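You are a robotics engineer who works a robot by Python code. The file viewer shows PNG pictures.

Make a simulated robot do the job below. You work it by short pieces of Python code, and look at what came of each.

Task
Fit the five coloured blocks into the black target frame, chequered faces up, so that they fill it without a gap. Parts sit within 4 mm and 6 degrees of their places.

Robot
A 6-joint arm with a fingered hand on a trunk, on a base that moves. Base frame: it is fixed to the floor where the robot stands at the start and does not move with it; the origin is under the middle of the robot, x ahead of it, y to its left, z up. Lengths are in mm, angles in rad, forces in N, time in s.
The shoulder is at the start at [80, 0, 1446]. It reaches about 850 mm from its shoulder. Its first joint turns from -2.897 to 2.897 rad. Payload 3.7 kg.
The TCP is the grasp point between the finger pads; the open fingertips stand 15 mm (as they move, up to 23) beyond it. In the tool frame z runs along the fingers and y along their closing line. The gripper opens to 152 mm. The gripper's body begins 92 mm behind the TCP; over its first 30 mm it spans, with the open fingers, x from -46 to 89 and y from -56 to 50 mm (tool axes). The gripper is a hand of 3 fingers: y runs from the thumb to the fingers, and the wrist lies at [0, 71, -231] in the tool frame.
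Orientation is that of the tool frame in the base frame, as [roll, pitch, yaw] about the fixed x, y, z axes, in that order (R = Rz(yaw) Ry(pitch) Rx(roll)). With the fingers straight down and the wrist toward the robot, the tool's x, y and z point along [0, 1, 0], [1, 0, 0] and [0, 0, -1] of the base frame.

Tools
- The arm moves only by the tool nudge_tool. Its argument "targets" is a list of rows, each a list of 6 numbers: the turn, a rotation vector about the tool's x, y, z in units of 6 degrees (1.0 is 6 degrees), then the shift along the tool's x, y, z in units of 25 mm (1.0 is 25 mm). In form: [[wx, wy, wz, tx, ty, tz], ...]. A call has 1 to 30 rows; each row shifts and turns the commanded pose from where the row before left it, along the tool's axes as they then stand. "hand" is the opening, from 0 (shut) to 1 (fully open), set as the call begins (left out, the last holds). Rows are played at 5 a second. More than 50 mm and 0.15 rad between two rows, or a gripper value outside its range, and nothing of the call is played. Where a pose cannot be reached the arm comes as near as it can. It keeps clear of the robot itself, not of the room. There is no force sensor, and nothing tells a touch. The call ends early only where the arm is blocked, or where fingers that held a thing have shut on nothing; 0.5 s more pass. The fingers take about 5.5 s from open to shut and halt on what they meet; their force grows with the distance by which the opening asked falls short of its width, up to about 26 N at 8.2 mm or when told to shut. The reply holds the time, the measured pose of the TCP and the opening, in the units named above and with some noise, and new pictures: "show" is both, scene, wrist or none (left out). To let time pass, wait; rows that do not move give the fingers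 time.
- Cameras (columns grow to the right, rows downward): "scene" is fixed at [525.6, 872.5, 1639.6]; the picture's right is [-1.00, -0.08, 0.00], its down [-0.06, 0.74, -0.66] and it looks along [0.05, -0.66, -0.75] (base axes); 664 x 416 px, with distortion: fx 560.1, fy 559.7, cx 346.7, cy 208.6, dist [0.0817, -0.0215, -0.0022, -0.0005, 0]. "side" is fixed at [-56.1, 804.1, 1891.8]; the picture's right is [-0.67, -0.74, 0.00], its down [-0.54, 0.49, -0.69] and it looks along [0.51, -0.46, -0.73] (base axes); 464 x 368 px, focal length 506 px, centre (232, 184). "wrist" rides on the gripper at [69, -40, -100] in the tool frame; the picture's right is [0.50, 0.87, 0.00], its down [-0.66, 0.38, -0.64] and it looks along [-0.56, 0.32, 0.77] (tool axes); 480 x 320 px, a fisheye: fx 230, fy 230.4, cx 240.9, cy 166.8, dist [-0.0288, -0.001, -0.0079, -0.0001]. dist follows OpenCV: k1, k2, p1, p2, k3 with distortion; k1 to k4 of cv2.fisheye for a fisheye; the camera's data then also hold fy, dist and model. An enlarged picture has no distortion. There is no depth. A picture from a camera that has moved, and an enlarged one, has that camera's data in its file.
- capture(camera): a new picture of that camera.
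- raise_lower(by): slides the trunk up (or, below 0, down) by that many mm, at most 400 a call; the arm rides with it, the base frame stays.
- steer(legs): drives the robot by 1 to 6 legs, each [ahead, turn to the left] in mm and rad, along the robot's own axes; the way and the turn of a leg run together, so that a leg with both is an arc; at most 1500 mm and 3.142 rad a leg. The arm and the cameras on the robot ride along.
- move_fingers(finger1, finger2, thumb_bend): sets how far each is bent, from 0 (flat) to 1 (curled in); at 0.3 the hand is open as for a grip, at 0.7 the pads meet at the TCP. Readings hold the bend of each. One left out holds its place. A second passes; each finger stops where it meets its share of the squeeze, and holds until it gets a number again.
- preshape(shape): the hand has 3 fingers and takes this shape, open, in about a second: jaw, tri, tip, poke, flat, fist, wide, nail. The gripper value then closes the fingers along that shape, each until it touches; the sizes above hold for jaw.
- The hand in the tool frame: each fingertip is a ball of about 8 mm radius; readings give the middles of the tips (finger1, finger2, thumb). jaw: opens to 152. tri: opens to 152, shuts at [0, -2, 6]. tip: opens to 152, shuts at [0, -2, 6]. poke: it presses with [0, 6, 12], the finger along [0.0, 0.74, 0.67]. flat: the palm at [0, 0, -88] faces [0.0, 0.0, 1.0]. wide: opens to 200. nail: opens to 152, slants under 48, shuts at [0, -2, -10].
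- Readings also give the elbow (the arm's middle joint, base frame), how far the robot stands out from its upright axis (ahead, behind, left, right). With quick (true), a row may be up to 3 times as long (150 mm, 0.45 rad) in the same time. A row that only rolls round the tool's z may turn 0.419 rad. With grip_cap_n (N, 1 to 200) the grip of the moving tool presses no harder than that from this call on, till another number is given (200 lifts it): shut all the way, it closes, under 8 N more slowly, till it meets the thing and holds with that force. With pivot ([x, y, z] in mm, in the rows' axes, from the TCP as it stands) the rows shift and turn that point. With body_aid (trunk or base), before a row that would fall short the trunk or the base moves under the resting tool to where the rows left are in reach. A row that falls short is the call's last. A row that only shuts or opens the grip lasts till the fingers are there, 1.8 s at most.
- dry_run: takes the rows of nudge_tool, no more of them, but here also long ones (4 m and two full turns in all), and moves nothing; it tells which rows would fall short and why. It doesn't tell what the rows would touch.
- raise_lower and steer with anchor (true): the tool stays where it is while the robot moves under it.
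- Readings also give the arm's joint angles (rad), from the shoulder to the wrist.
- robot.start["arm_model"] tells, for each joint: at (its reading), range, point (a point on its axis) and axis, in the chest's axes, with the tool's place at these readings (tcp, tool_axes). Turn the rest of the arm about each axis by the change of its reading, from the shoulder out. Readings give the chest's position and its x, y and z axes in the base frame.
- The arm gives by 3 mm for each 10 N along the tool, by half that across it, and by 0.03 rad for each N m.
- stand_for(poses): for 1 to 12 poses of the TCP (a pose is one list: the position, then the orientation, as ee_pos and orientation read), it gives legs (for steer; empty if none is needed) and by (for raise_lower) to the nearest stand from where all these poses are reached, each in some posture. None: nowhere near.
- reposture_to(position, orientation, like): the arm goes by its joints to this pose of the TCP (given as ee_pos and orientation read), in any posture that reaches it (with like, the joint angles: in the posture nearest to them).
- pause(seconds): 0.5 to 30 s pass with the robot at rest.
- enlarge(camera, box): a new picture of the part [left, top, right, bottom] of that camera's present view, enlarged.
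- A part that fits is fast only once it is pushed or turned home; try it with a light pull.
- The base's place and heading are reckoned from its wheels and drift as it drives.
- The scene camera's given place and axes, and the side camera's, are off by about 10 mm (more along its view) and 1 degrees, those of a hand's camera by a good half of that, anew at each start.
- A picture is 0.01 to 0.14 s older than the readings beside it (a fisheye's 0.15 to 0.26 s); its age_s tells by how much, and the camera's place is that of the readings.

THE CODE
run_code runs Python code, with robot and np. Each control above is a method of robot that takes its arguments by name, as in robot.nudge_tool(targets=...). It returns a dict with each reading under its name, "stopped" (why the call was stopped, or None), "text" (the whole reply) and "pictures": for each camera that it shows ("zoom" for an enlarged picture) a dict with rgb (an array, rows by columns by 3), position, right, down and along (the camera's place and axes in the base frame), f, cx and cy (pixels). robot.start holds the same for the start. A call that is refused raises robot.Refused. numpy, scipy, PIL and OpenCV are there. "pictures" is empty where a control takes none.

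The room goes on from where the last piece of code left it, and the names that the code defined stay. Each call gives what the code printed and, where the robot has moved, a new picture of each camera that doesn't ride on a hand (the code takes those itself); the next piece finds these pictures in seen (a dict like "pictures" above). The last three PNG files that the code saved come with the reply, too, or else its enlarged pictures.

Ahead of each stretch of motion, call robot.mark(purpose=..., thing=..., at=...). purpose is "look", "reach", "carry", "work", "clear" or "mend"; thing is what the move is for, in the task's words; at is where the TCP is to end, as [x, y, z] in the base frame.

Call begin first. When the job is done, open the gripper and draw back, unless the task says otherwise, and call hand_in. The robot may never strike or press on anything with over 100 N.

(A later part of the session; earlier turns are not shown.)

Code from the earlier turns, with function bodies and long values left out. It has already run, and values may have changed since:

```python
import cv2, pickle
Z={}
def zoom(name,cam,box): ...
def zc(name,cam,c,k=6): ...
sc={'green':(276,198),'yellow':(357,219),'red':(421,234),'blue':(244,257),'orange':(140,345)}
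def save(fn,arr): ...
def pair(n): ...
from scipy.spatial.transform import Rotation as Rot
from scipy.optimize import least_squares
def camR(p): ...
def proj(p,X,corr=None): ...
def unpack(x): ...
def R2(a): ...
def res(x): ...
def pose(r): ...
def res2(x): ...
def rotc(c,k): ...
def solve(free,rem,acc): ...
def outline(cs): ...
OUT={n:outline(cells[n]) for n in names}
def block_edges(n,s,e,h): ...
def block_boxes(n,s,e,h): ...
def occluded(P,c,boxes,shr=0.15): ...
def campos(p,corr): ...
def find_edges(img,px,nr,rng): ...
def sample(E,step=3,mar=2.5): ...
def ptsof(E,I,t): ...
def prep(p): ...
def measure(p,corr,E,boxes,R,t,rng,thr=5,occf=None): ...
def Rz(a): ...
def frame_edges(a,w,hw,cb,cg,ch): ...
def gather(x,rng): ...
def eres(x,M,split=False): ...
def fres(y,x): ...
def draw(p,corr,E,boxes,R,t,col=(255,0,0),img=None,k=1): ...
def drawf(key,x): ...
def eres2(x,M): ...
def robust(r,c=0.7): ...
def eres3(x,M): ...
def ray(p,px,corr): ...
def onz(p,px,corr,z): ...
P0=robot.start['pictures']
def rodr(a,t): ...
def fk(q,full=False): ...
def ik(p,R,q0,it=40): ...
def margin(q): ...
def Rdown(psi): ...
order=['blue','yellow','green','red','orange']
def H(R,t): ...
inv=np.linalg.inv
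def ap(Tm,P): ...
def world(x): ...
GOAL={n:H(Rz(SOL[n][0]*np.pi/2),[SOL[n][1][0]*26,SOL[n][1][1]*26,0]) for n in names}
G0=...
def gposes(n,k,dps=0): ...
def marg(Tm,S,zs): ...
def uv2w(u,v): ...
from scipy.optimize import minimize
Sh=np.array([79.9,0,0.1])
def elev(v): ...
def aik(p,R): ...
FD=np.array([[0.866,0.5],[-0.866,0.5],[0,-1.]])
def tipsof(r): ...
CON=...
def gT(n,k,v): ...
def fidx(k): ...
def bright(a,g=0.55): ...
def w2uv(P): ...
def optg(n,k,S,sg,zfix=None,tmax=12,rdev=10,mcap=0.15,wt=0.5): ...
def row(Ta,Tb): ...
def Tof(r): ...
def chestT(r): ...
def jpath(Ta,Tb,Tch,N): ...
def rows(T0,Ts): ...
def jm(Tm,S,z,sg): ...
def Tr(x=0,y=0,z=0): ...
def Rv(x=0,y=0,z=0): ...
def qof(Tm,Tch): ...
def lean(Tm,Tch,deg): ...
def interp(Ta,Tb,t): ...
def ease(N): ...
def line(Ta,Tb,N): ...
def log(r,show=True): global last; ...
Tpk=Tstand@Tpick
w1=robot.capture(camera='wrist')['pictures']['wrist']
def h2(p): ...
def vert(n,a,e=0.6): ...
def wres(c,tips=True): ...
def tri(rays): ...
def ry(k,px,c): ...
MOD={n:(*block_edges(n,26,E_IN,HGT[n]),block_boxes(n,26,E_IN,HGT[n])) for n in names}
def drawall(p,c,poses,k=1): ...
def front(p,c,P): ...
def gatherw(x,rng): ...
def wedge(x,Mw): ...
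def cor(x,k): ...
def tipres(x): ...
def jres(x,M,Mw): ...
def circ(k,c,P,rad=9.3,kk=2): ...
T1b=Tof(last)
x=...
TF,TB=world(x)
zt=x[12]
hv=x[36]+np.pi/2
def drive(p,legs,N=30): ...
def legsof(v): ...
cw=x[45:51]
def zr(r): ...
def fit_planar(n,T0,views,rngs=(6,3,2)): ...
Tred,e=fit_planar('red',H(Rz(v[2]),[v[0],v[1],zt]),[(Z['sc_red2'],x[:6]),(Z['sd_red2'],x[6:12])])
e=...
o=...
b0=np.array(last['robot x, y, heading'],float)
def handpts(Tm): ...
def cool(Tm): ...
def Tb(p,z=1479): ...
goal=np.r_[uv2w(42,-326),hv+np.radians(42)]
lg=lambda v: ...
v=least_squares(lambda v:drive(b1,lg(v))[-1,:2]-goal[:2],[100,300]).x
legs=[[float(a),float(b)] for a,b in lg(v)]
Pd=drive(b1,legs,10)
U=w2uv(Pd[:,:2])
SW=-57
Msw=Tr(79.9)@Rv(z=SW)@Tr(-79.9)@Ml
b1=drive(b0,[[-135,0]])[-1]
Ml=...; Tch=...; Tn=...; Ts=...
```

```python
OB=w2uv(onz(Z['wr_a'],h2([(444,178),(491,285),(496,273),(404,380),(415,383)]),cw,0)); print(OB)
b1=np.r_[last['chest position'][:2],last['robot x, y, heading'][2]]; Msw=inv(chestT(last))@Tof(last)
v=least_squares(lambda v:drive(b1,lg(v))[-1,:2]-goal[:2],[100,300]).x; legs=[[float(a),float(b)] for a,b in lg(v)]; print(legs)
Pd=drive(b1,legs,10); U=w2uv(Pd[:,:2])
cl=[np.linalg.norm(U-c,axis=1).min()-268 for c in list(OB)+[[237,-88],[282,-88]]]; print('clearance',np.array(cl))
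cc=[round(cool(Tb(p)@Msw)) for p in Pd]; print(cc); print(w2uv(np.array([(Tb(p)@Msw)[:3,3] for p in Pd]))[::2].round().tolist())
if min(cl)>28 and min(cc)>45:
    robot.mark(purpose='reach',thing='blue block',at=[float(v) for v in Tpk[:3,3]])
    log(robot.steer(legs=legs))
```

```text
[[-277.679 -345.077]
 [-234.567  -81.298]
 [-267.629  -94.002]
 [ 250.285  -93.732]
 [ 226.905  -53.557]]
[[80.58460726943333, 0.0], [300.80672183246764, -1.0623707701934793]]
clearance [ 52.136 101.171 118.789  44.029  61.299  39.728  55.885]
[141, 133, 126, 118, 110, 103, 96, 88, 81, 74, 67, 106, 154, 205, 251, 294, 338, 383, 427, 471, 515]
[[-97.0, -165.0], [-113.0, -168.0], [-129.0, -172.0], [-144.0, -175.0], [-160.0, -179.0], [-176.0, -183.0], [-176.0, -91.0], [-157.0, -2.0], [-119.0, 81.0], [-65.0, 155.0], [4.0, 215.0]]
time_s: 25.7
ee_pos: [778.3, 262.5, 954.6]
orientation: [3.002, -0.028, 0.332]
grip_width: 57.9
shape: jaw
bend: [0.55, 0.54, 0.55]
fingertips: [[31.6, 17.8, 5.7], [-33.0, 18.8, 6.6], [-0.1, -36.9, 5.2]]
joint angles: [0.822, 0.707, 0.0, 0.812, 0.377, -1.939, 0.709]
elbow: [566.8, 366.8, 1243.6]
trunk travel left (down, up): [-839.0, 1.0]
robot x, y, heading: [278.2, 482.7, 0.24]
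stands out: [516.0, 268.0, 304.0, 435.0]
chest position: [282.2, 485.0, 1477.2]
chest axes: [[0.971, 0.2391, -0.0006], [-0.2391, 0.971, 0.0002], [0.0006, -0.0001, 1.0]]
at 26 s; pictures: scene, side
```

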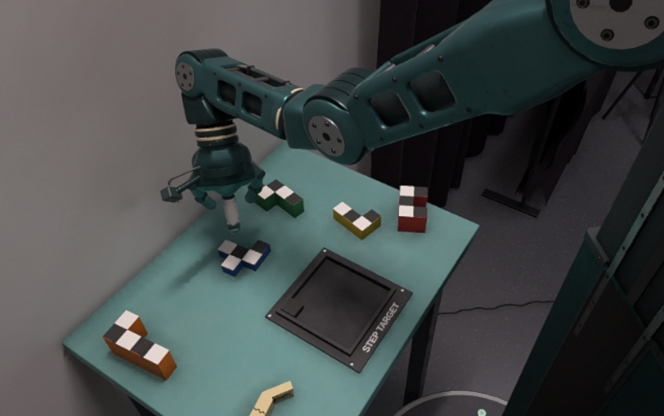

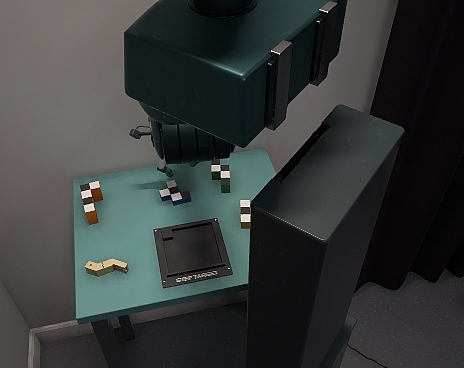

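```python
log(robot.pause(seconds=0.5),False)
FE,FK,FB=frame_edges(66,5.9,9.9,39.9,64.5,11.9); FE=FE+[65,65,0]; FB=FB+[65,65,0]
MOD['frame']=(FE,FK,FB)
def segdist(P,c,a,b):
    d=c-P; e=b-a; r=P-a; A=(d*d).sum(1); Bq=d@e; Cq=e@e; D=(d*r).sum(1); Eq=r@e
    den=A*Cq-Bq**2+1e-9; t=np.clip((A*Eq-Bq*D)/den,0,1); s_=np.clip((Bq*t-D)/A,0,1); t=np.clip((Bq*s_+Eq)/(Cq+1e-9),0,1)
    return np.linalg.norm(r+d*s_[:,None]-t[:,None]*e,axis=1)
def handocc(Tw,tips,wrist):
    caps=[]
    for i in range(3):
        t=np.array(tips[i],float); r=np.hypot(*t[:2]); f=FD[i]
        k2=np.r_[f*(r+15),-7]; k1=np.r_[f*(54+0.45*r),-31]; k0=np.r_[f*38,-85]
        caps+=[(t,k2,12),(k2,k1,14.5),(k1,k0,17)]
    if not wrist: caps+=[(np.array([0,0,-110.]),np.array([0,10,-145.]),58),(np.array([0,10,-145.]),np.array([0,71,-231.]),52),(np.array([75,-43,-108.]),np.array([30,-17,-135.]),22)]
    caps=[(ap(Tw,a),ap(Tw,b),r) for a,b,r in caps]
    return lambda P,c:np.any([segdist(P,c,a,b)<r for a,b,r in caps],0)
def camT(p,c=None):
    R=camR(p)
    if c is None: return H(R.T,p['position'])
    return H(R.T@Rot.from_rotvec(c[:3]).as_matrix().T,campos(p,c))
def withT(p,Tm):
    prep(p); q=dict(p); q.update(position=Tm[:3,3],right=Tm[:3,0],down=Tm[:3,1],along=Tm[:3,2]); return q
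Z6=np.zeros(6)
def pj(p,Tcam,P):
    Xc=(P-Tcam[:3,3])@Tcam[:3,:3]; return p['f']*Xc[:,:2]/np.maximum(Xc[:,2:],1)+[p['cx'],p['cy']]
def dT(v,c):  # small motion about point c (world)
    R=Rot.from_rotvec(np.array(v[:3])/60).as_matrix(); return H(R,c-R@c+v[3:6])
def frame_ok(K,cl):
    # keep the frame edges that show as sharp steps from camera place cl (lattice coordinates)
    vis={'i0':cl[1]>8,'i1':cl[0]<122,'i2':cl[1]<122,'i3':cl[0]>8,'o0':cl[1]<-20,'o1':cl[0]>150,'o2':cl[1]>150,'o3':cl[0]<-20,'c0':cl[1]<90,'c1':cl[0]>40}
    return np.array([(vis.get(k[:2],False) and (k[0]!='i' or k[2]=='b')) or (k[0]=='i' and k[2]=='t' and not vis[k[:2]]) for k in K],bool)
def meas(p,Tcam,n,poses,hocc,rng,thr=5):
    def occ(P,c):
        o=hocc(P,c)|(((P-Tcam[:3,3])@Tcam[:3,2])<15)
        for m_,Tm in poses.items():
            if m_!=n: Ti=inv(Tm); o|=occluded(ap(Ti,P),ap(Ti,c),MOD[m_][2],-0.3)
        return o
    Tm=poses[n]
    try: m=measure(withT(p,Tcam),Z6,MOD[n][0],MOD[n][2],Tm[:3,:3],Tm[:3,3],rng,thr=thr if n!='frame' else 3,occf=occ)
    except ValueError: return None
    K=np.array(MOD[n][1])[m['I']]
    if n=='frame':
        ok=frame_ok(K,ap(inv(Tm),Tcam[:3,3])); m={a:b[ok] for a,b in m.items()}; K=K[ok]
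    if len(K)<3: return None
    m.update(p=p,obj=n,K=K,P=ptsof(MOD[n][0],m['I'],m['t'])); return m
def cauchy(r,c=0.8): return np.sign(r)*c*np.sqrt(np.log1p((r/c)**2))
Xnom=inv(T1b)@camT(Z['wr_t1']); Xhe=inv(T1b)@camT(Z['wr_t1'],cw)
TSC=camT(P0['scene'],x[:6]); TSD=camT(P0['side'],x[6:12])
def wzoom(Tcam,P,pad=6):
    q=proj(withT(w1,Tcam),P); lo=np.maximum(q.min(0)-pad,[0,0]); hi=np.minimum(q.max(0)+pad,[480,320])
    if (hi-lo).min()<12: return None
    try: return robot.enlarge(camera='wrist',box=[int(v) for v in(*lo,*hi)])['pictures']['zoom']
    except robot.Refused as e: return None
def fzoom(cam,Pw,k=6):
    q=proj(P0[cam],Pw,x[:6] if cam=='scene' else x[6:12])[0]; return zc('t',cam,q,k)
def fit(Tcam,poses,wv,fv,tips,free=(),rngs=(10,6,3,2),fitcam=True,verbose=True,use=None):
    poses=dict(poses)
    for rng in rngs:
        Tw=Tcam@inv(Xhe); Ms=[]
        for p,Tf in[(p,None) for p in wv]+list(fv):
            for n in poses:
                if (Tf is not None and n not in free) or (use is not None and n not in use and n not in free): continue
                m=meas(p,Tcam if Tf is None else Tf,n,poses,handocc(Tw,tips,Tf is None),rng)
                if m: m['Tf']=Tf; Ms.append(m)
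        cen={n:ap(poses[n],MOD[n][0].reshape(-1,3).mean(0)) for n in free}
        def upd(v):
            ps=dict(poses)
            for i,n in enumerate(free): ps[n]=dT(v[6+6*i:12+6*i],cen[n])@poses[n]
            return dT(v[:6],Tw[:3,3])@Tcam,ps
        def rr(v):
            Tc_,ps=upd(v); return [((pj(m['p'],Tc_ if m['Tf'] is None else m['Tf'],ap(ps[m['obj']],m['P']))-m['q'])*m['n']).sum(1) for m in Ms]
        so=least_squares(lambda v:np.r_[cauchy(np.concatenate(rr(v)),max(0.7,rng/3)),v[:6]*(0.05 if fitcam else 100),v[6:]*0.05],np.zeros(6+6*len(free)),max_nfev=25)
        R_=rr(so.x); Tcam,poses=upd(so.x)
    if verbose: print('  fit:',[('w' if m['Tf'] is None else 'f')+m['obj'][0]+'%d:%.2f'%(len(r),np.median(np.abs(r))) for m,r in zip(Ms,R_)])
    return Tcam,poses
def show(p,Tcam,poses,k=1): return drawall(withT(p,Tcam),Z6,poses,k)
def d6(Ta,Tb_): return np.r_[Ta[:3,3]-Tb_[:3,3],np.degrees(Rot.from_matrix(Ta[:3,:3]@Tb_[:3,:3].T).as_rotvec())]
def allpts(n,poses): return ap(poses[n],MOD[n][0].reshape(-1,3))
W=dict(TB); W['frame']=TF
Tn=Tof(last); Tcam=Tn@Xhe
wv=[zoom('t','wrist',[60,30,420,260])]+[z for z in[wzoom(Tcam,allpts(n,W),15) for n in('blue','frame','green')] if z]
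save('a.png',np.hstack([show(p,Tcam,W) for p in wv[:3]]))
Tcam,_=fit(Tcam,W,wv[:1],[],last['fingertips'],rngs=(8,5,3))
Tcam,_=fit(Tcam,W,wv,[],last['fingertips'],rngs=(6,3,2))
print(d6(Tcam@inv(Xhe),Tn))
save('b.png',np.hstack([show(p,Tcam,W) for p in wv[:3]]))
```

```text
fit: ['wg186:0.10', 'wy71:0.24', 'wb137:0.13', 'wf22:0.05']
  fit: ['wg180:0.22', 'wy65:0.27', 'wb151:0.20', 'wf23:0.22', 'wb138:0.36', 'wg178:0.25', 'wy72:0.25', 'wb137:0.23', 'wf95:0.13', 'wg181:0.23']
[-2.136 -8.228 -0.412  0.467 -0.017  0.023]
at 26 s; pictures: scene, side, a.png, b.png
```

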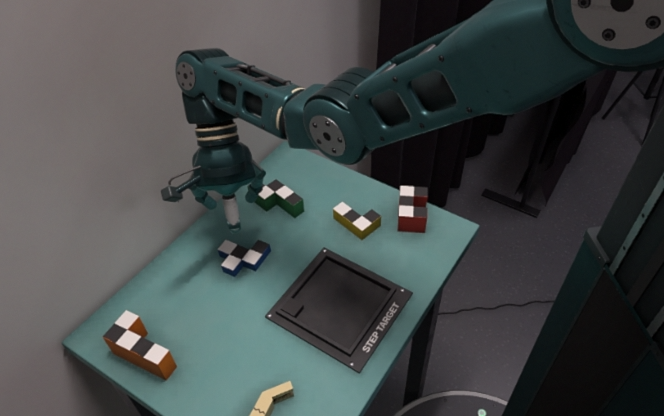

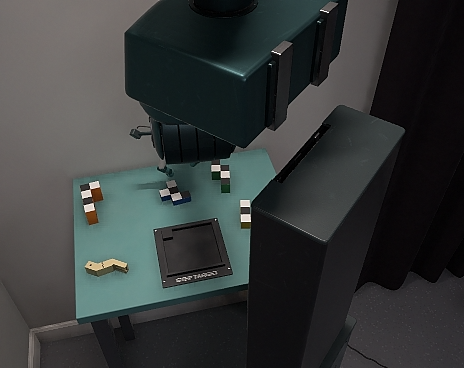

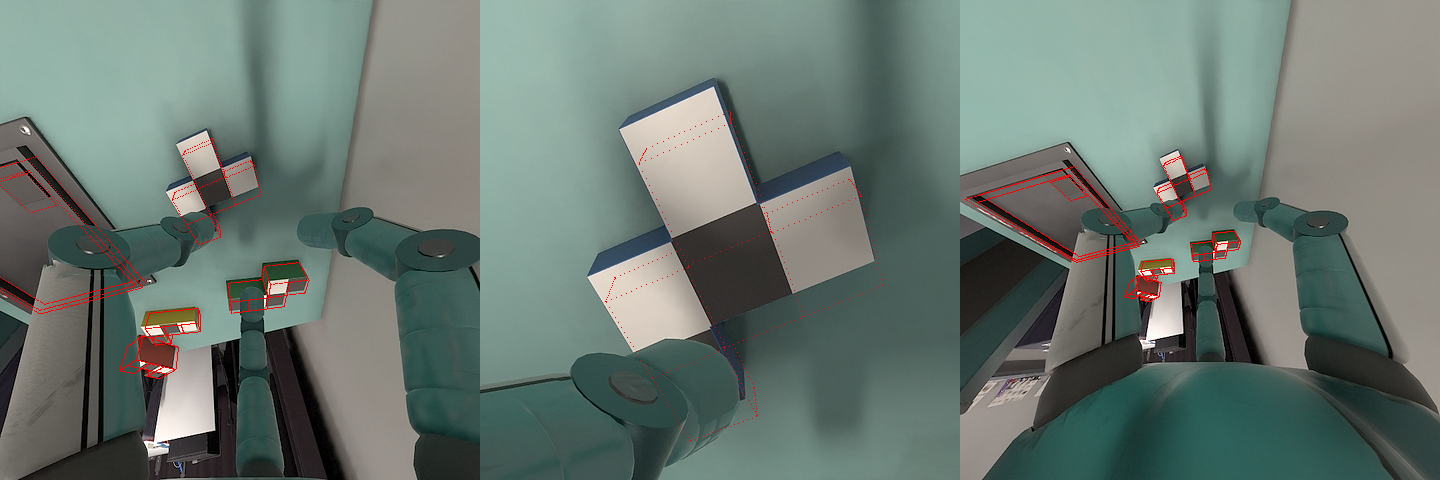

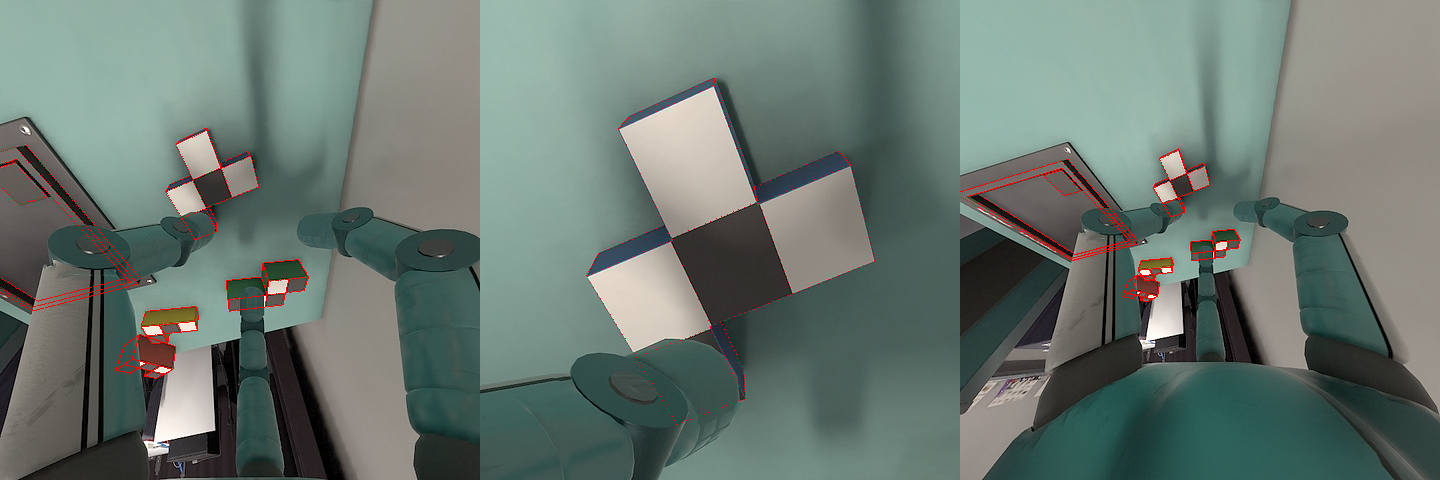

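```python
CAL=[(T1b,T1b@Xhe,0),(Tn,Tcam,1)]
def setodo(Tread,Tw):
    global ODO
    dd=d6(Tw,Tread); R=Rz(np.radians(dd[5])); ODO=H(R,Tw[:3,3]-R@Tread[:3,3])
setodo(Tn,Tcam@inv(Xhe))
def shoulder(): return ap(ODO@chestT(last),Sh)[:2]
print(w2uv(shoulder()))
def optg(n,k,S,sg,zfix=None,tmax=12,rdev=10,mcap=0.15,wt=0.5,equal=False):
    A=W[n]@inv(GOAL[n]); up=H(np.eye(3),[0,0,{'blue':18,'yellow':26,'green':34,'red':42,'orange':50}[n]]); up0=H(np.eye(3),[0,0,12])
    c,ps,z=G0[n]; r0=np.array({'blue':[27,27,27],'yellow':[55,28,22],'green':[54,28,22],'red':[27,27,27],'orange':[27,27,27]}[n],float); fi=fidx(k)
    def tp(v):
        r=np.zeros(3); r[fi]=v[6:9]*50; return ap(gT(n,k,v),tipsof(r))[fi]
    def eq(v): t=tp(v); return [(t[i,c_[0]]-c_[1])/50 for i,c_ in enumerate(CON[n])]+([v[6]-v[7],v[7]-v[8]] if equal else [])
    def ms(v):
        Tg=gT(n,k,v); return np.array([jm(Tm,S,v[9]*200+1400,sg) for Tm in(A@Tg,up0@A@Tg,TF@Tg,up@TF@Tg)])
    def iq(v):
        t=tp(v); o=[]
        for i,c_ in enumerate(CON[n]): a=t[i,1-c_[0]]; o+=[(a-c_[2][0])/50,(c_[2][1]-a)/50,(t[i,2]-c_[3][0])/50,(c_[3][1]-t[i,2])/50]
        o+=list(ms(v).ravel()-v[10]); o.append(np.radians(tmax)**2-v[0]**2-v[1]**2); return o
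    v0=np.r_[0,0,0,np.array([*c,z])/50,r0/50,0 if zfix is None else (zfix-1400)/200,0]
    bd=[(-.6,.6)]*3+[(None,None)]*3+[((r-rdev)/50,(r+rdev)/50) for r in r0]+[(-1.5,0.38) if zfix is None else (v0[9],v0[9]+1e-6),(-2,mcap)]
    so=minimize(lambda v:-v[10]+wt*(v[0]**2+v[1]**2)+0.3*v[2]**2+0.02*((v[6:9]-r0/50)**2).sum(),v0,constraints=[{'type':'eq','fun':eq},{'type':'ineq','fun':iq}],bounds=bd,method='SLSQP',options={'maxiter':120,'ftol':1e-7})
    so.ms=ms(so.x); so.tp=tp(so.x); w=so.x; so.T=gT(n,k,w); r=np.zeros(3); r[fi]=w[6:9]*50; so.r=r
    print(n,k,'m %.2f tilt %.1f skew %.1f trunk %.0f'%(w[10],np.degrees(np.hypot(*w[:2])),np.degrees(w[2]),w[9]*200+1400),'r(f1,f2,th)',r,'contact fingers',fi,so.success); print('  ',so.tp.ravel()); print('  ',so.ms.ravel())
    return so
CON['blue']=[(1,18.3,(35,48),(11.5,15.5)),(1,59.7,(61,73),(11.5,15.5)),(1,59.7,(13,15.5),(11.5,15.5))]
g=optg('blue',2,shoulder(),1,equal=True)
g2=optg('blue',2,shoulder(),1)
```

```text
[[  -5.537 -267.443]]
blue 2 m 0.05 tilt 5.5 skew -0.1 trunk 1427 r(f1,f2,th) [27.633 27.633 27.633] contact fingers [1, 0, 2] True
   [36.986 18.3   15.5   61.    59.7   15.5   13.306 59.7   11.5  ]
   [0.127 2.587 0.049 1.219 0.049 2.567 0.113 1.188 0.486 0.937 2.159 0.247 0.426 0.902 2.304 0.254]
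blue 2 m 0.06 tilt 5.9 skew -2.3 trunk 1430 r(f1,f2,th) [28.078 28.374 24.626] contact fingers [1, 0, 2] True
   [35.  18.3 15.5 61.  59.7 15.5 15.5 59.7 11.5]
   [0.136 2.55  0.061 1.202 0.061 2.529 0.125 1.173 0.518 0.898 2.137 0.246 0.458 0.864 2.283 0.252]
at 26 s; pictures: none, as the robot has not moved
```

```python
GR={'blue':g}
def cur(): return ODO@Tof(last)
def go(Ts,T0=None,hand=None,settle=2,check=True,**kw):
    global TW
    T0=TW if T0 is None else T0
    rw=rows(T0,Ts)+[[0]*6]*settle
    if check:
        d=robot.dry_run(targets=rw)
        if not d['text'].startswith('every'): print(d['text']); raise RuntimeError('not in reach')
    if hand is not None: kw['hand']=hand
    r=log(robot.nudge_tool(targets=rw,**kw),False); TW=Ts[-1].copy()
    print('t',r['time_s'],'stopped',r['stopped'],'read-cmd',d6(cur(),TW),'grip',r['grip_width'],'q',r['joint angles'],'trunk',r['chest position'][2])
    if r['stopped']: print(r['text']); raise RuntimeError('stopped')
    return r
def look(objs,free=(),fixed=(),T0=None,rngs=(8,5,3,2),pic='a.png'):
    global Tcam,wv,fv
    Tcam=(cur() if T0 is None else T0)@Xhe
    wv=[zoom('t','wrist',[60,30,420,260])]+[z for z in[wzoom(Tcam,allpts(n,W),8) for n in objs] if z]
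    fv=[(fzoom(c_,allpts(free[0],W).mean(0)),TSC if c_=='scene' else TSD) for c_ in fixed]
    Tcam,ps=fit(Tcam,W,wv[:1],fv,last['fingertips'],free=free,rngs=rngs,verbose=False)
    Tcam,ps=fit(Tcam,ps,wv,fv,last['fingertips'],free=free,rngs=(4,3,2))
    Tw=Tcam@inv(Xhe); print('  seen-read',d6(Tw,cur()))
    if pic:
        ims=[show(p,Tcam,ps) for p in wv[:3]]; save(pic,np.hstack(ims))
        if fv:
            o=np.zeros((415,664+464,3),np.uint8); c0=0
            for p,Tf in fv: im=show(p,Tf,ps); o[:im.shape[0],c0:c0+im.shape[1]]=im; c0+=im.shape[1]
            save('b.png',o[:,:c0])
    return Tw,ps
TW=Tcam@inv(Xhe); TW[:3,:3]=cur()[:3,:3]
Tpk=W['blue']@inv(GOAL['blue'])@g.T
def at(Tm): return [float(v) for v in (inv(ODO)@Tm)[:3,3]]
robot.mark(purpose='reach',thing='blue block',at=at(Tpk))
print(d6(Tr(z=55)@Tpk,TW))
go(line(TW,Tr(z=55)@Tpk,6))
Tw,_=look(['blue','frame']); CAL.append((Tof(last),Tcam,1)); print(d6(Tw,Tpk))
Tpw=ap(Tw,last['fingertips']); Z['sc_t']=fzoom('scene',Tpw.mean(0)); Z['sd_t']=fzoom('side',Tpw.mean(0))
save('b.png',circ('sc_t',x[:6],Tpw)); save('c.png',circ('sd_t',x[6:12],Tpw))
```

```text
[ -5.55   34.44  -29.427   1.431   2.671  18.957]
t 27.8 stopped None read-cmd [-0.765  0.357  0.627  0.063 -0.169  0.212] grip 57.9 q [0.745, 0.737, 0.0, 0.628, 0.239, -1.918, 0.421] trunk 1477.9
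  fit: ['wg123:0.15', 'wb158:0.22', 'wf49:0.15', 'wb147:0.38', 'wb126:0.20', 'wf155:0.09']
  seen-read [ 0.409  0.165 -0.859  0.053  0.122 -0.45 ]
[-0.355  0.522 54.767  0.115 -0.047 -0.238]
at 28 s; pictures: scene, side, a.png, b.png, c.png
```

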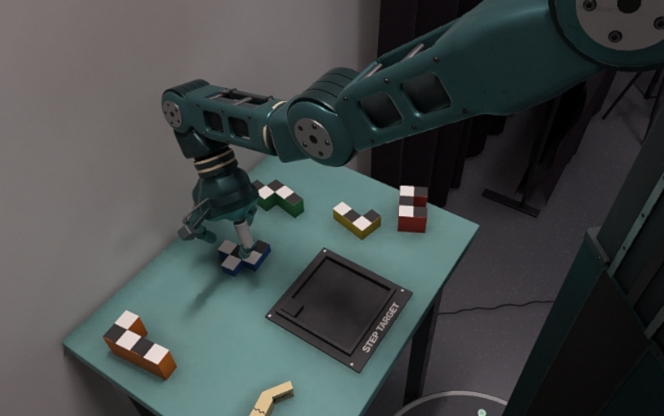

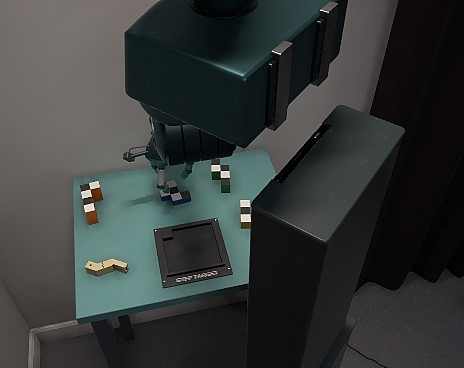

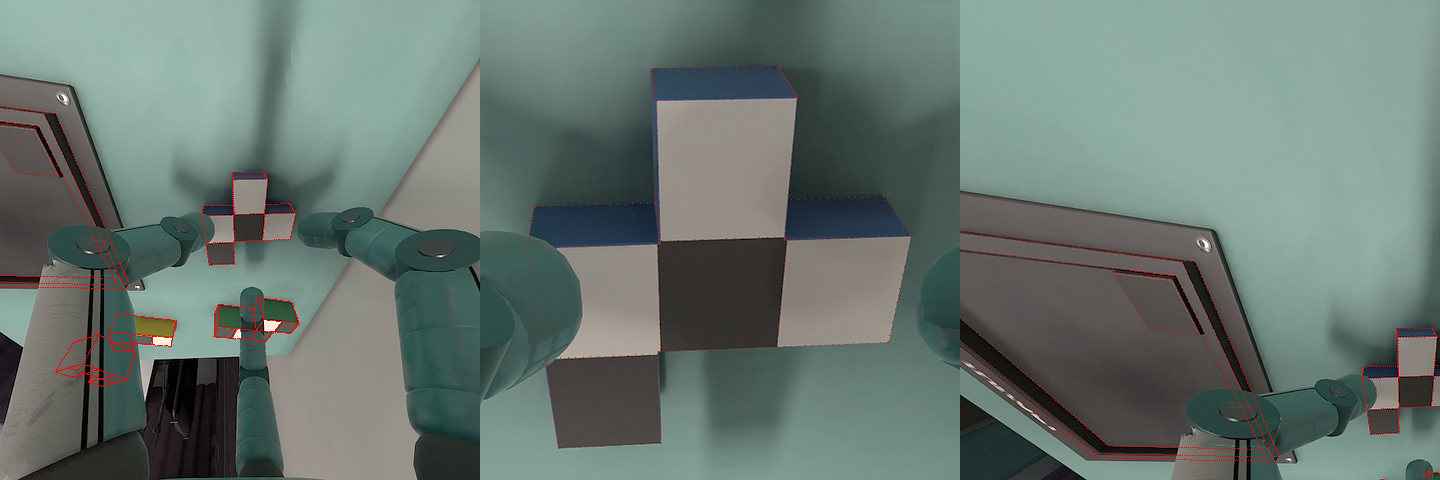

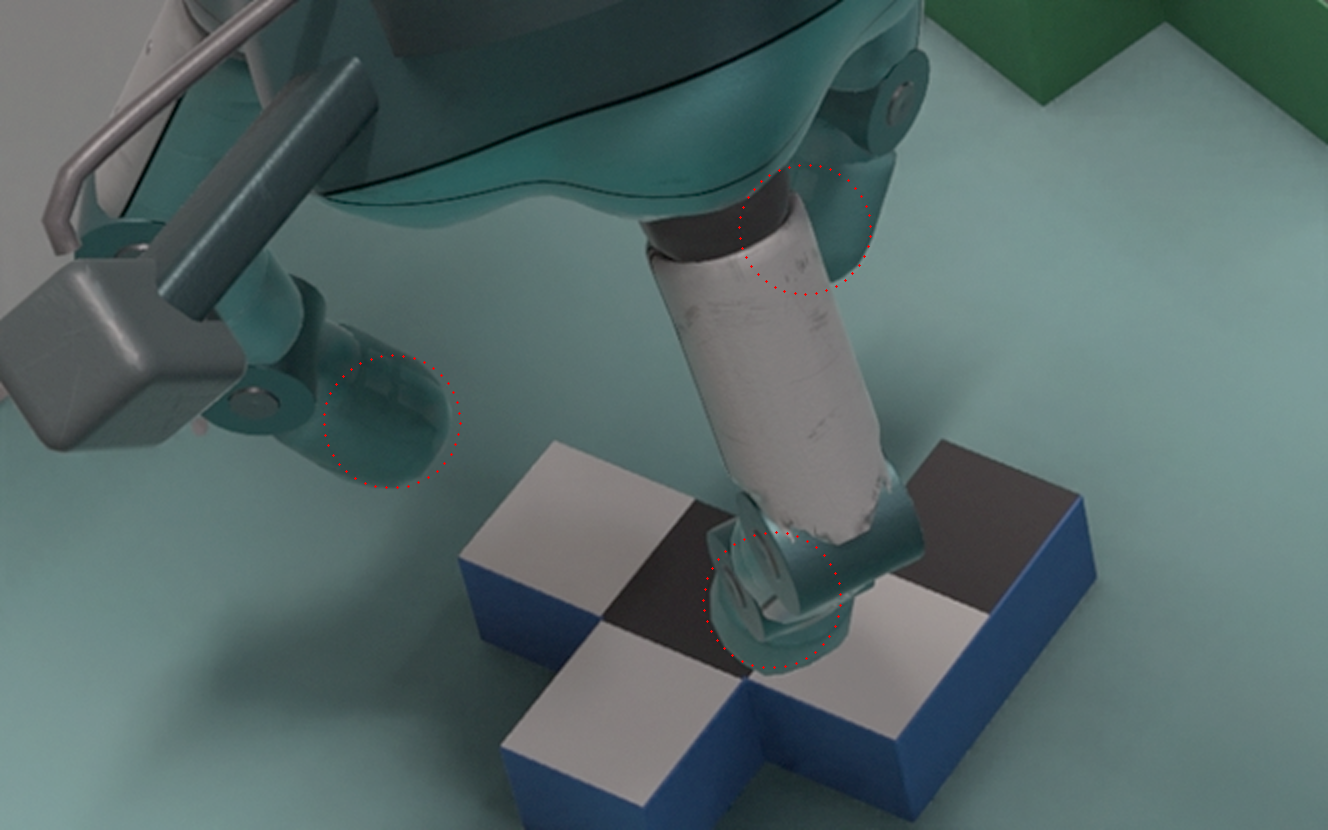

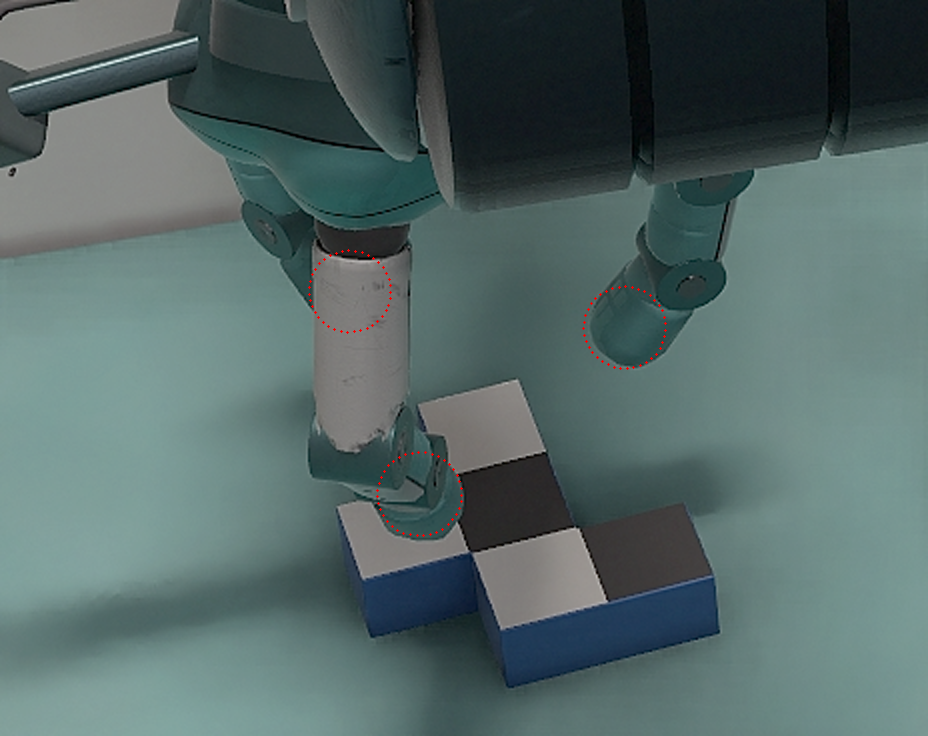

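```python
def trunk(by):
    global TW
    r=log(robot.raise_lower(by=float(by)),False); TW=Tr(z=by)@TW
    print('t',r['time_s'],'stopped',r['stopped'],'read-cmd',d6(cur(),TW),'grip',r['grip_width'],'trunk',r['chest position'][2])
    if r['stopped']: print(r['text']); raise RuntimeError('stopped')
trunk(-54.3); log(robot.pause(seconds=0.5),False)
Tw,ps=look(['blue','frame']); CAL.append((Tof(last),Tcam,1)); print(d6(Tw,Tpk)); print(ap(GOAL['blue']@inv(W['blue'])@Tw,last['fingertips']))
Tpw=ap(Tw,last['fingertips']); Z['sc_t']=fzoom('scene',Tpw.mean(0)); Z['sd_t']=fzoom('side',Tpw.mean(0)); save('b.png',bright(pair('t'),0.7))
```

```text
t 29.1 stopped None read-cmd [-0.665  0.957 -0.073  0.098 -0.214  0.04 ] grip 57.9 trunk 1425.8
  fit: ['wg121:0.13', 'wb158:0.21', 'wf10:0.36', 'wb153:0.38', 'wg112:0.15', 'wb160:0.22', 'wf92:0.11']
  seen-read [ 0.367  0.156  0.407  0.039  0.284 -0.003]
[0.002 1.114 0.833 0.137 0.07  0.037]
[[67.842 65.406 16.686]
 [36.401  8.964 15.851]
 [ 4.79  65.294 12.033]]
at 30 s; pictures: scene, side, a.png, b.png
```

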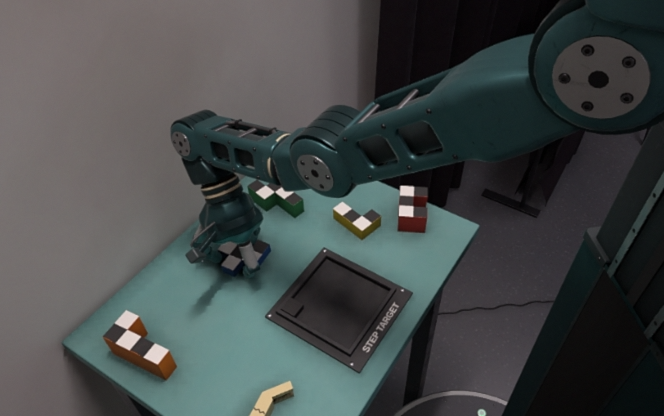

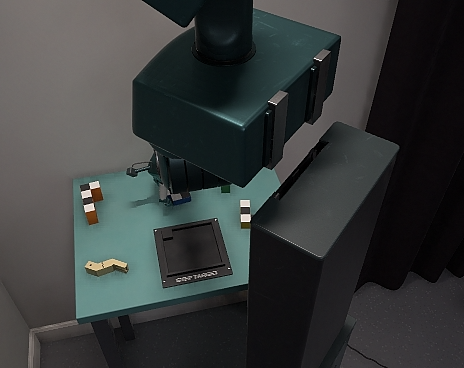

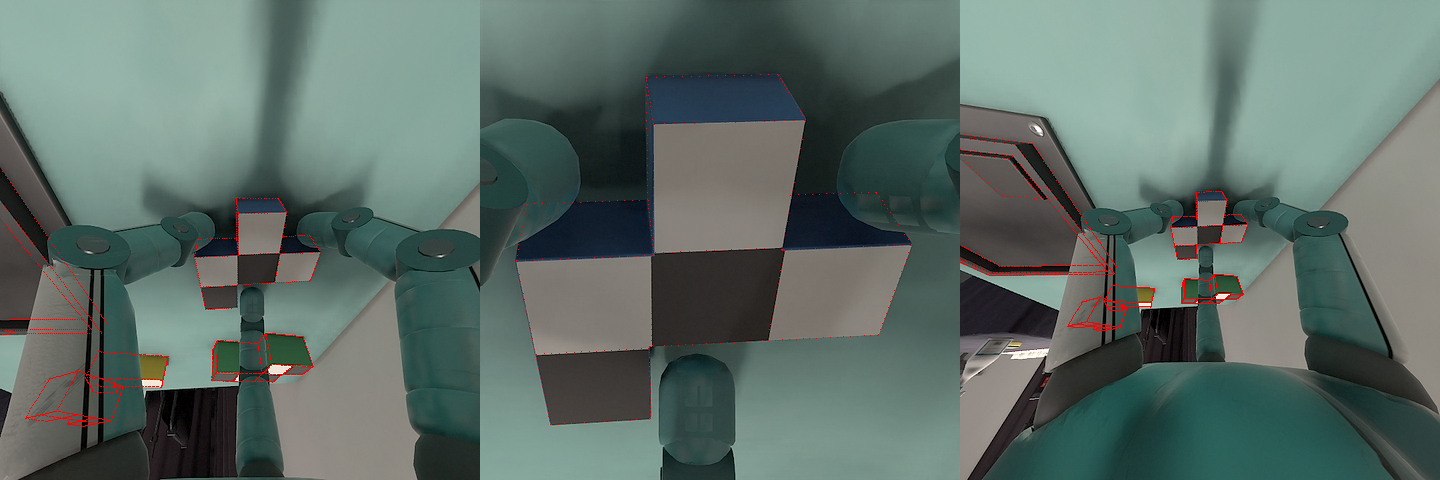

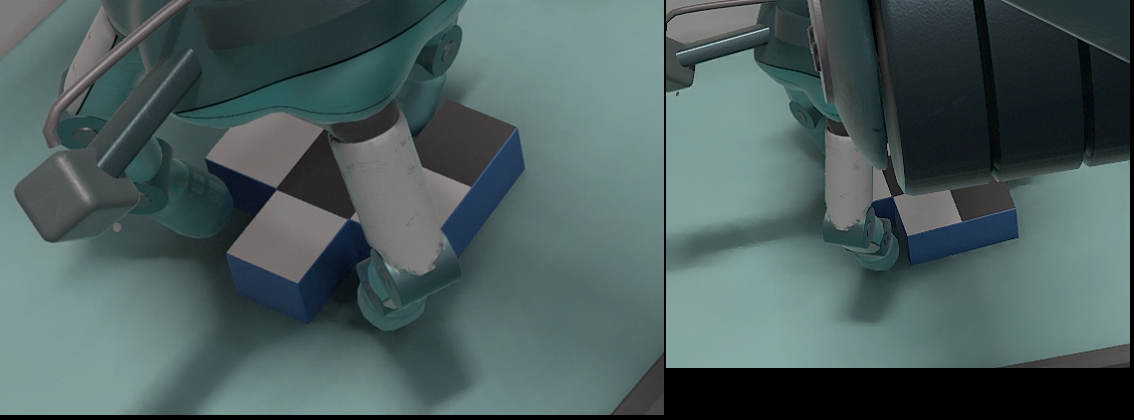

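```python
Al=W['blue']@inv(GOAL['blue'])
dv=Al[:3,:3]@[2.0,-1.0,-1.0]
go(line(TW,Tr(*dv)@TW,2),hand=34/152,settle=6)
print(last['fingertips'],last['bend'])
Tw,ps=look(['blue','frame'],free=('blue',),fixed=('scene','side')); print('block moved',d6(ps['blue'],W['blue'])); print(ap(GOAL['blue']@inv(ps['blue'])@Tw,last['fingertips']))
```

```text
t 31.6 stopped None read-cmd [-0.142 -0.865  0.227  0.098 -0.214  0.04 ] grip 35.4 q [0.749, 0.764, 0.0, 0.565, 0.236, -1.885, 0.41] trunk 1425.8
[[20.3, 11.2, 4.4], [-23.0, 12.7, 6.3], [0.6, -23.6, 5.5]] [0.63, 0.6, 0.61]
  fit: ['wg117:0.16', 'wb120:0.17', 'wf23:0.12', 'wb117:0.24', 'wg108:0.12', 'wb123:0.24', 'wf111:0.10', 'fb72:0.20', 'fb78:0.31']
  seen-read [ 0.079  1.628 -0.293  0.002  0.224  0.038]
block moved [-0.834 -1.736  1.954  1.075 -0.585  0.422]
[[58.474 59.441 14.474]
 [37.964 21.241 13.546]
 [18.708 59.879 10.143]]
at 32 s; pictures: scene, side, a.png, b.png
```

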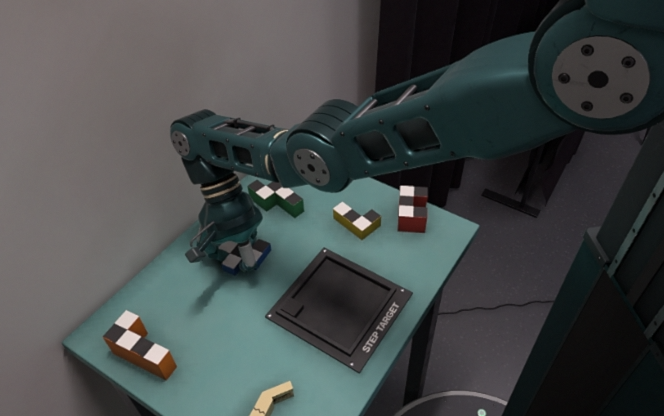

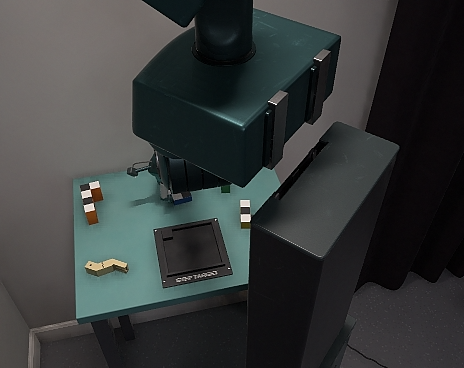

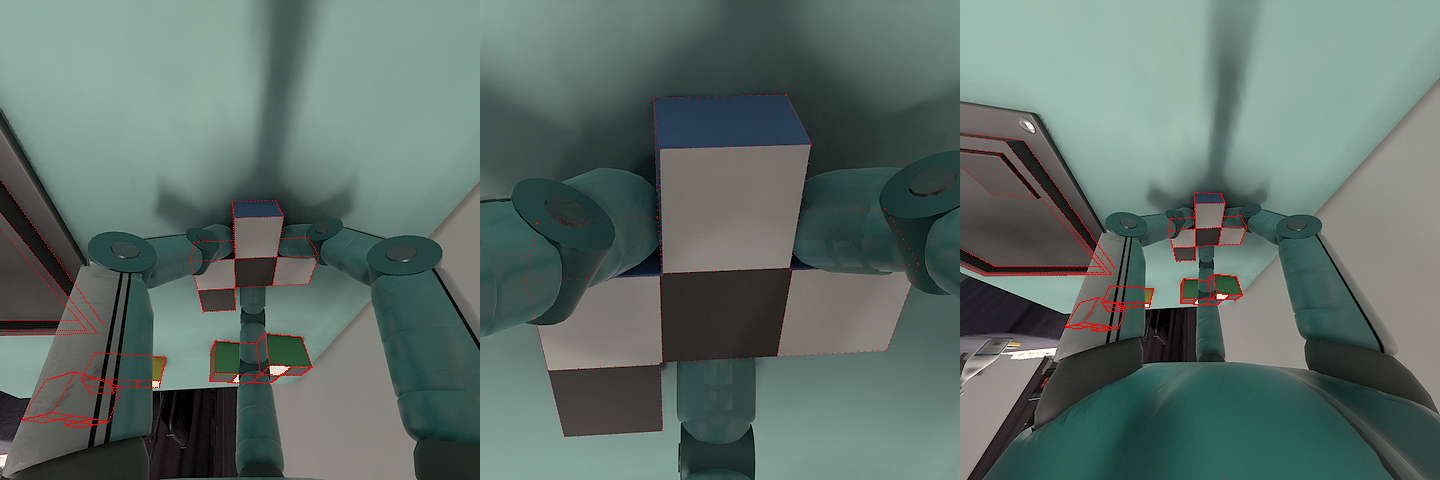

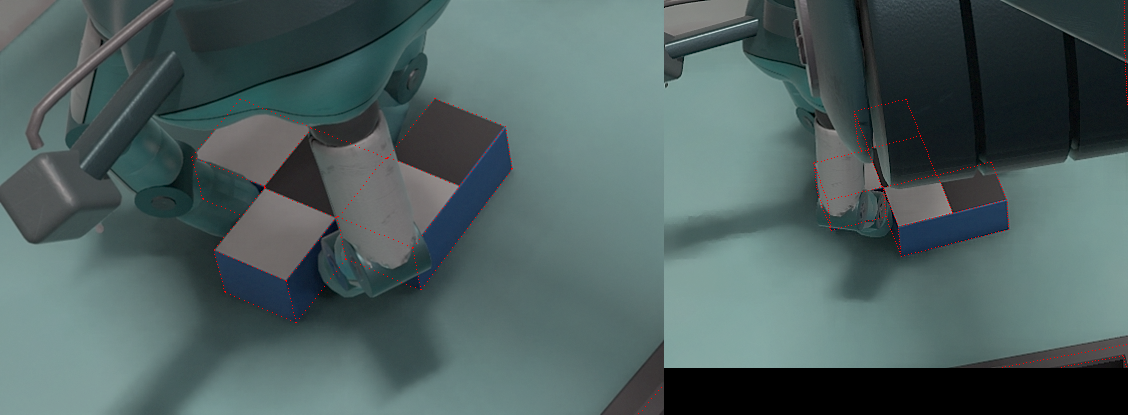

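```python
INH=inv(Tw)@ps['blue']
OFF={'blue':(-0.35,-0.3),'yellow':(-0.3,-0.3),'green':(-0.1,-0.2),'red':(-0.35,-0.15),'orange':(0.15,0.05)}
def goalT(n): return TF@Tr(*OFF[n])@GOAL[n]
def margins(Ts,dz=0,sg=1):
    Tch=Tr(z=dz)@ODO@chestT(last); o=[]
    for Tm in Ts:
        q,D=qof(Tm,Tch); o.append([q[5]+2.007,3.0-((q[6]*sg+1)%(2*np.pi)-1),(606-D)/100,q[1]])
    return np.array(o)
def sstep(t,a,b): u=np.clip((t-a)/(b-a),0,1); return u*u*(3-2*u)
def resample(Ts,vl=26,va=0.125,nmin=3):
    ds=np.array([max(np.linalg.norm(r[3:])*25/vl,np.linalg.norm(r[:3])*np.radians(6)/va) for r in map(np.array,rows(Ts[0],Ts[1:]))]); s_=np.r_[0,np.cumsum(ds+1e-9)]
    N=max(nmin,int(np.ceil(s_[-1]*1.25))); o=[]
    for t in ease(N)*s_[-1]:
        i=min(np.searchsorted(s_,t,'right')-1,len(Ts)-2); o.append(interp(Ts[i],Ts[i+1],min(1,(t-s_[i])/(s_[i+1]-s_[i]))))
    return o
def arc(Ta,Tb_,ztop=None,xy=(0,1),rot=(0,1),up=(0,.3),dn=(.7,1),**kw):
    ztop=max(Ta[2,3],Tb_[2,3]) if ztop is None else ztop; Ts=[]
    for t in np.linspace(0,1,101):
        Tm=interp(Ta,Tb_,sstep(t,*rot)); Tm[:2,3]=Ta[:2,3]+(Tb_[:2,3]-Ta[:2,3])*sstep(t,*xy)
        Tm[2,3]=Ta[2,3]+(ztop-Ta[2,3])*sstep(t,*up)+(Tb_[2,3]-ztop)*sstep(t,*dn); Ts.append(Tm)
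    return resample(Ts,**kw)
TW=Tw.copy()
Tg=goalT('blue')@inv(INH)
Ts=arc(Tr(z=45)@TW,Tr(z=16)@Tg,xy=(0.1,0.95),rot=(0,0.8),dn=(0.5,1)); mg=margins(Ts,45); print(len(Ts),mg.min(0))
assert mg[:,:3].min()>0.02
robot.mark(purpose='carry',thing='blue block',at=at(Tg))
trunk(45); go(Ts)
W['blue']=cur()@INH
Tw,ps=look(['blue','frame'],free=('blue',),fixed=('scene','side')); CAL.append((Tof(last),Tcam,1))
def report(n,ps,Tw):
    L=inv(TF)@ps[n]; Gl=inv(TF)@goalT(n); V=np.array([vert(n,np.r_[v,0]) for v in OUT[n][0]]); e=ap(L,V)-ap(Gl,V)
    print(n,'err mean',e.mean(0),'min',e.min(0),'max',e.max(0),'rot',d6(L,Gl)[3:]); print('  in-hand change',d6(inv(Tw)@ps[n],INH))
report('blue',ps,Tw)
```

```text
19 [ 0.096  0.955  0.065 -0.198]
t 32.7 stopped None read-cmd [ 0.42  -1.027 -0.007  0.088 -0.154 -0.038] grip 36.0 trunk 1469.3
t 37.2 stopped None read-cmd [ 0.206 -1.499 -0.275 -0.046  0.228 -0.138] grip 36.2 q [0.826, -0.197, 0.0, 1.895, 0.541, -1.454, 2.021] trunk 1469.3
  fit: ['wb127:0.16', 'wf86:0.33', 'wb123:0.37', 'wf7:1.62', 'wy71:0.14', 'wr94:0.09', 'wb128:0.21', 'wf85:0.36', 'fb92:0.28', 'fb80:0.70']
  seen-read [ 1.084  0.635  0.735  0.153 -0.422  0.362]
blue err mean [ 0.278  1.566 16.437] min [ 0.147  1.439 15.787] max [ 0.428  1.712 16.936] rot [ 0.387 -0.601  0.205]
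  in-hand change [ 0.097  0.113  0.356 -0.543  0.622  0.093]
at 37 s; pictures: scene, side, a.png, b.png
```

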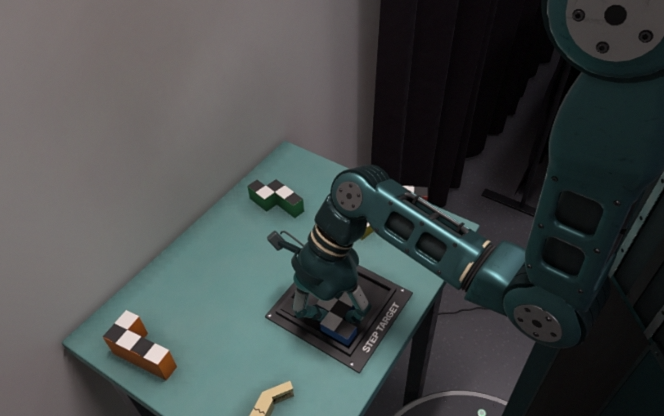

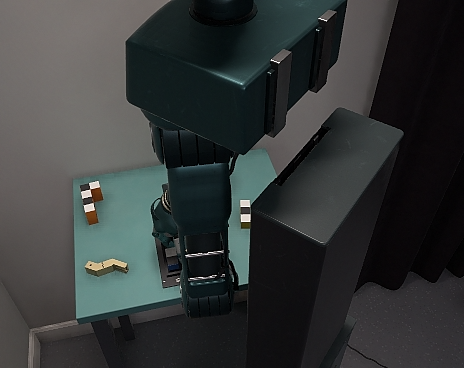

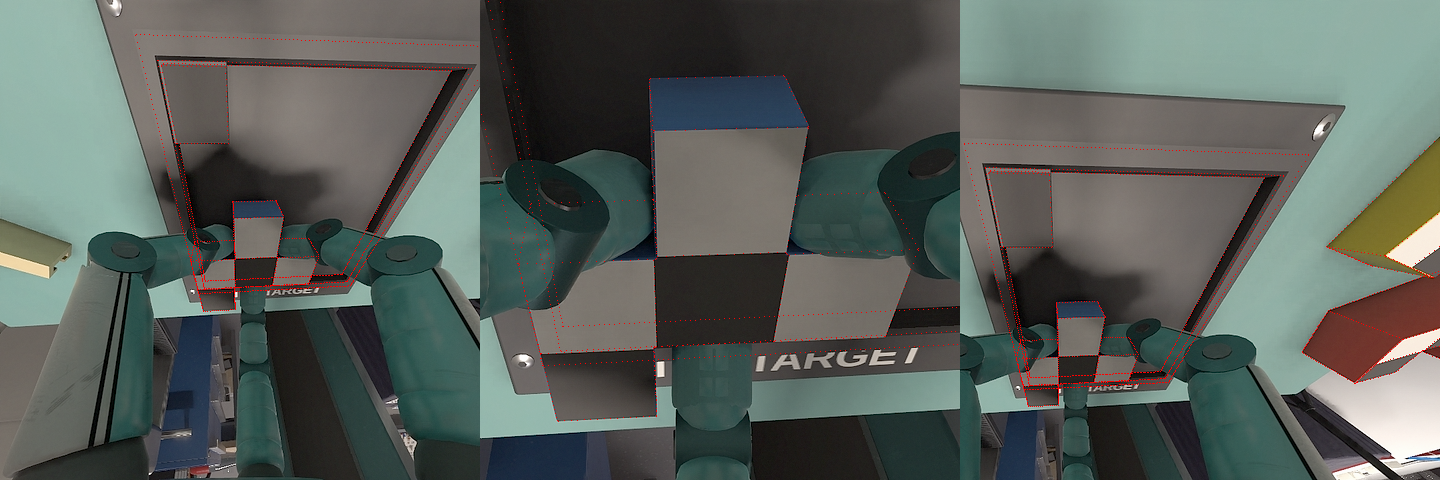

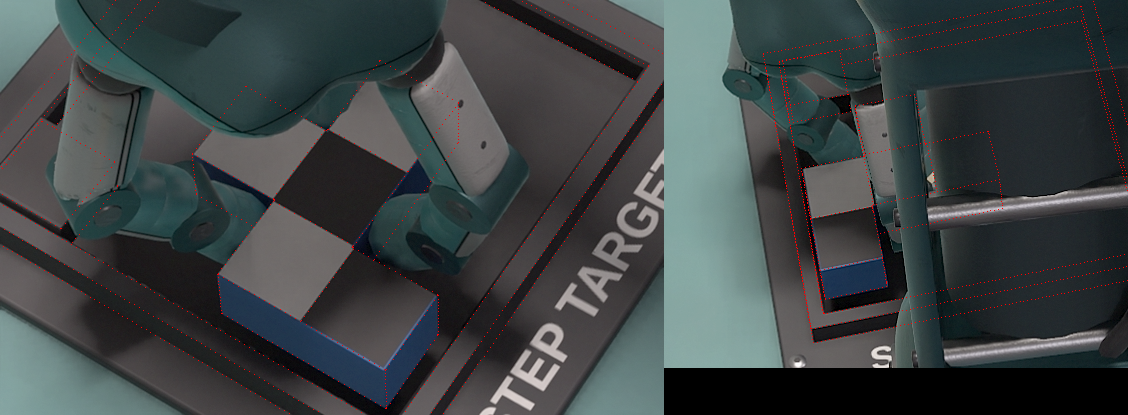

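```python
def onplane(p,Tc_,px,Tw,i,off):
    d=Tc_[:3,:3]@np.array([(px[0]-p['cx'])/p['f'],(px[1]-p['cy'])/p['f'],1]); Ti=inv(Tw); c=ap(Ti,Tc_[:3,3]); d=Ti[:3,:3]@d
    nrm=np.array([-FD[i][1],FD[i][0],0]); sgn=np.sign(c@nrm); t=(sgn*off-c@nrm)/(d@nrm); X=c+t*d; return np.array([X[:2]@FD[i],X[2]]),ap(inv(TF)@Tw,X)-[0.28,1.57,16.4]
for off in(10,11,12):
    print(off,onplane(fv[0][0],TSC,(187,231),Tw,2,off),onplane(wv[1],Tcam,(80,191),Tw,2,off),onplane(wv[1],Tcam,(452,163),Tw,0,off))
    print('   mid',onplane(fv[0][0],TSC,(108,214),Tw,2,off),onplane(wv[0],Tcam,(125,251),Tw,2,off))
z1=zoom('t','wrist',[175,15,245,95]); z2=zoom('t','wrist',[330,30,400,110])
save('a.png',cv2.resize(bright(np.hstack([z1['rgb'],z2['rgb']]),0.7),None,fx=1.5,fy=1.5,interpolation=cv2.INTER_CUBIC))
save('b.png',np.hstack([show(z1,Tcam,{'frame':TF},1),show(z2,Tcam,{'frame':TF},1)]))
```

```text
10 (array([ 37.287, -19.886]), array([-0.913, 58.852, 34.378])) (array([ 34.164, -18.378]), array([11.96 , 74.469, 32.82 ])) (array([ 39.88 , -14.229]), array([66.26 , 77.012, 32.679]))
   mid (array([ 54.986, -43.932]), array([-17.994,  69.281,  56.534])) (array([ 54.724, -45.916]), array([-7.851, 86.557, 58.164]))
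11 (array([ 37.473, -21.555]), array([-1.705, 58.191, 36.037])) (array([ 34.296, -20.085]), array([12.219, 75.511, 34.486])) (array([ 39.614, -15.755]), array([65.418, 77.845, 34.092]))
   mid (array([ 55.133, -45.547]), array([-18.748,  68.597,  58.145])) (array([ 54.381, -46.987]), array([-7.135, 87.321, 59.246]))
12 (array([ 37.659, -23.223]), array([-2.497, 57.531, 37.697])) (array([ 34.427, -21.792]), array([12.478, 76.553, 36.152])) (array([ 39.348, -17.28 ]), array([64.576, 78.677, 35.505]))
   mid (array([ 55.279, -47.162]), array([-19.502,  67.913,  59.755])) (array([ 54.038, -48.058]), array([-6.419, 88.084, 60.327]))
at 37 s; pictures: a.png, b.png
```

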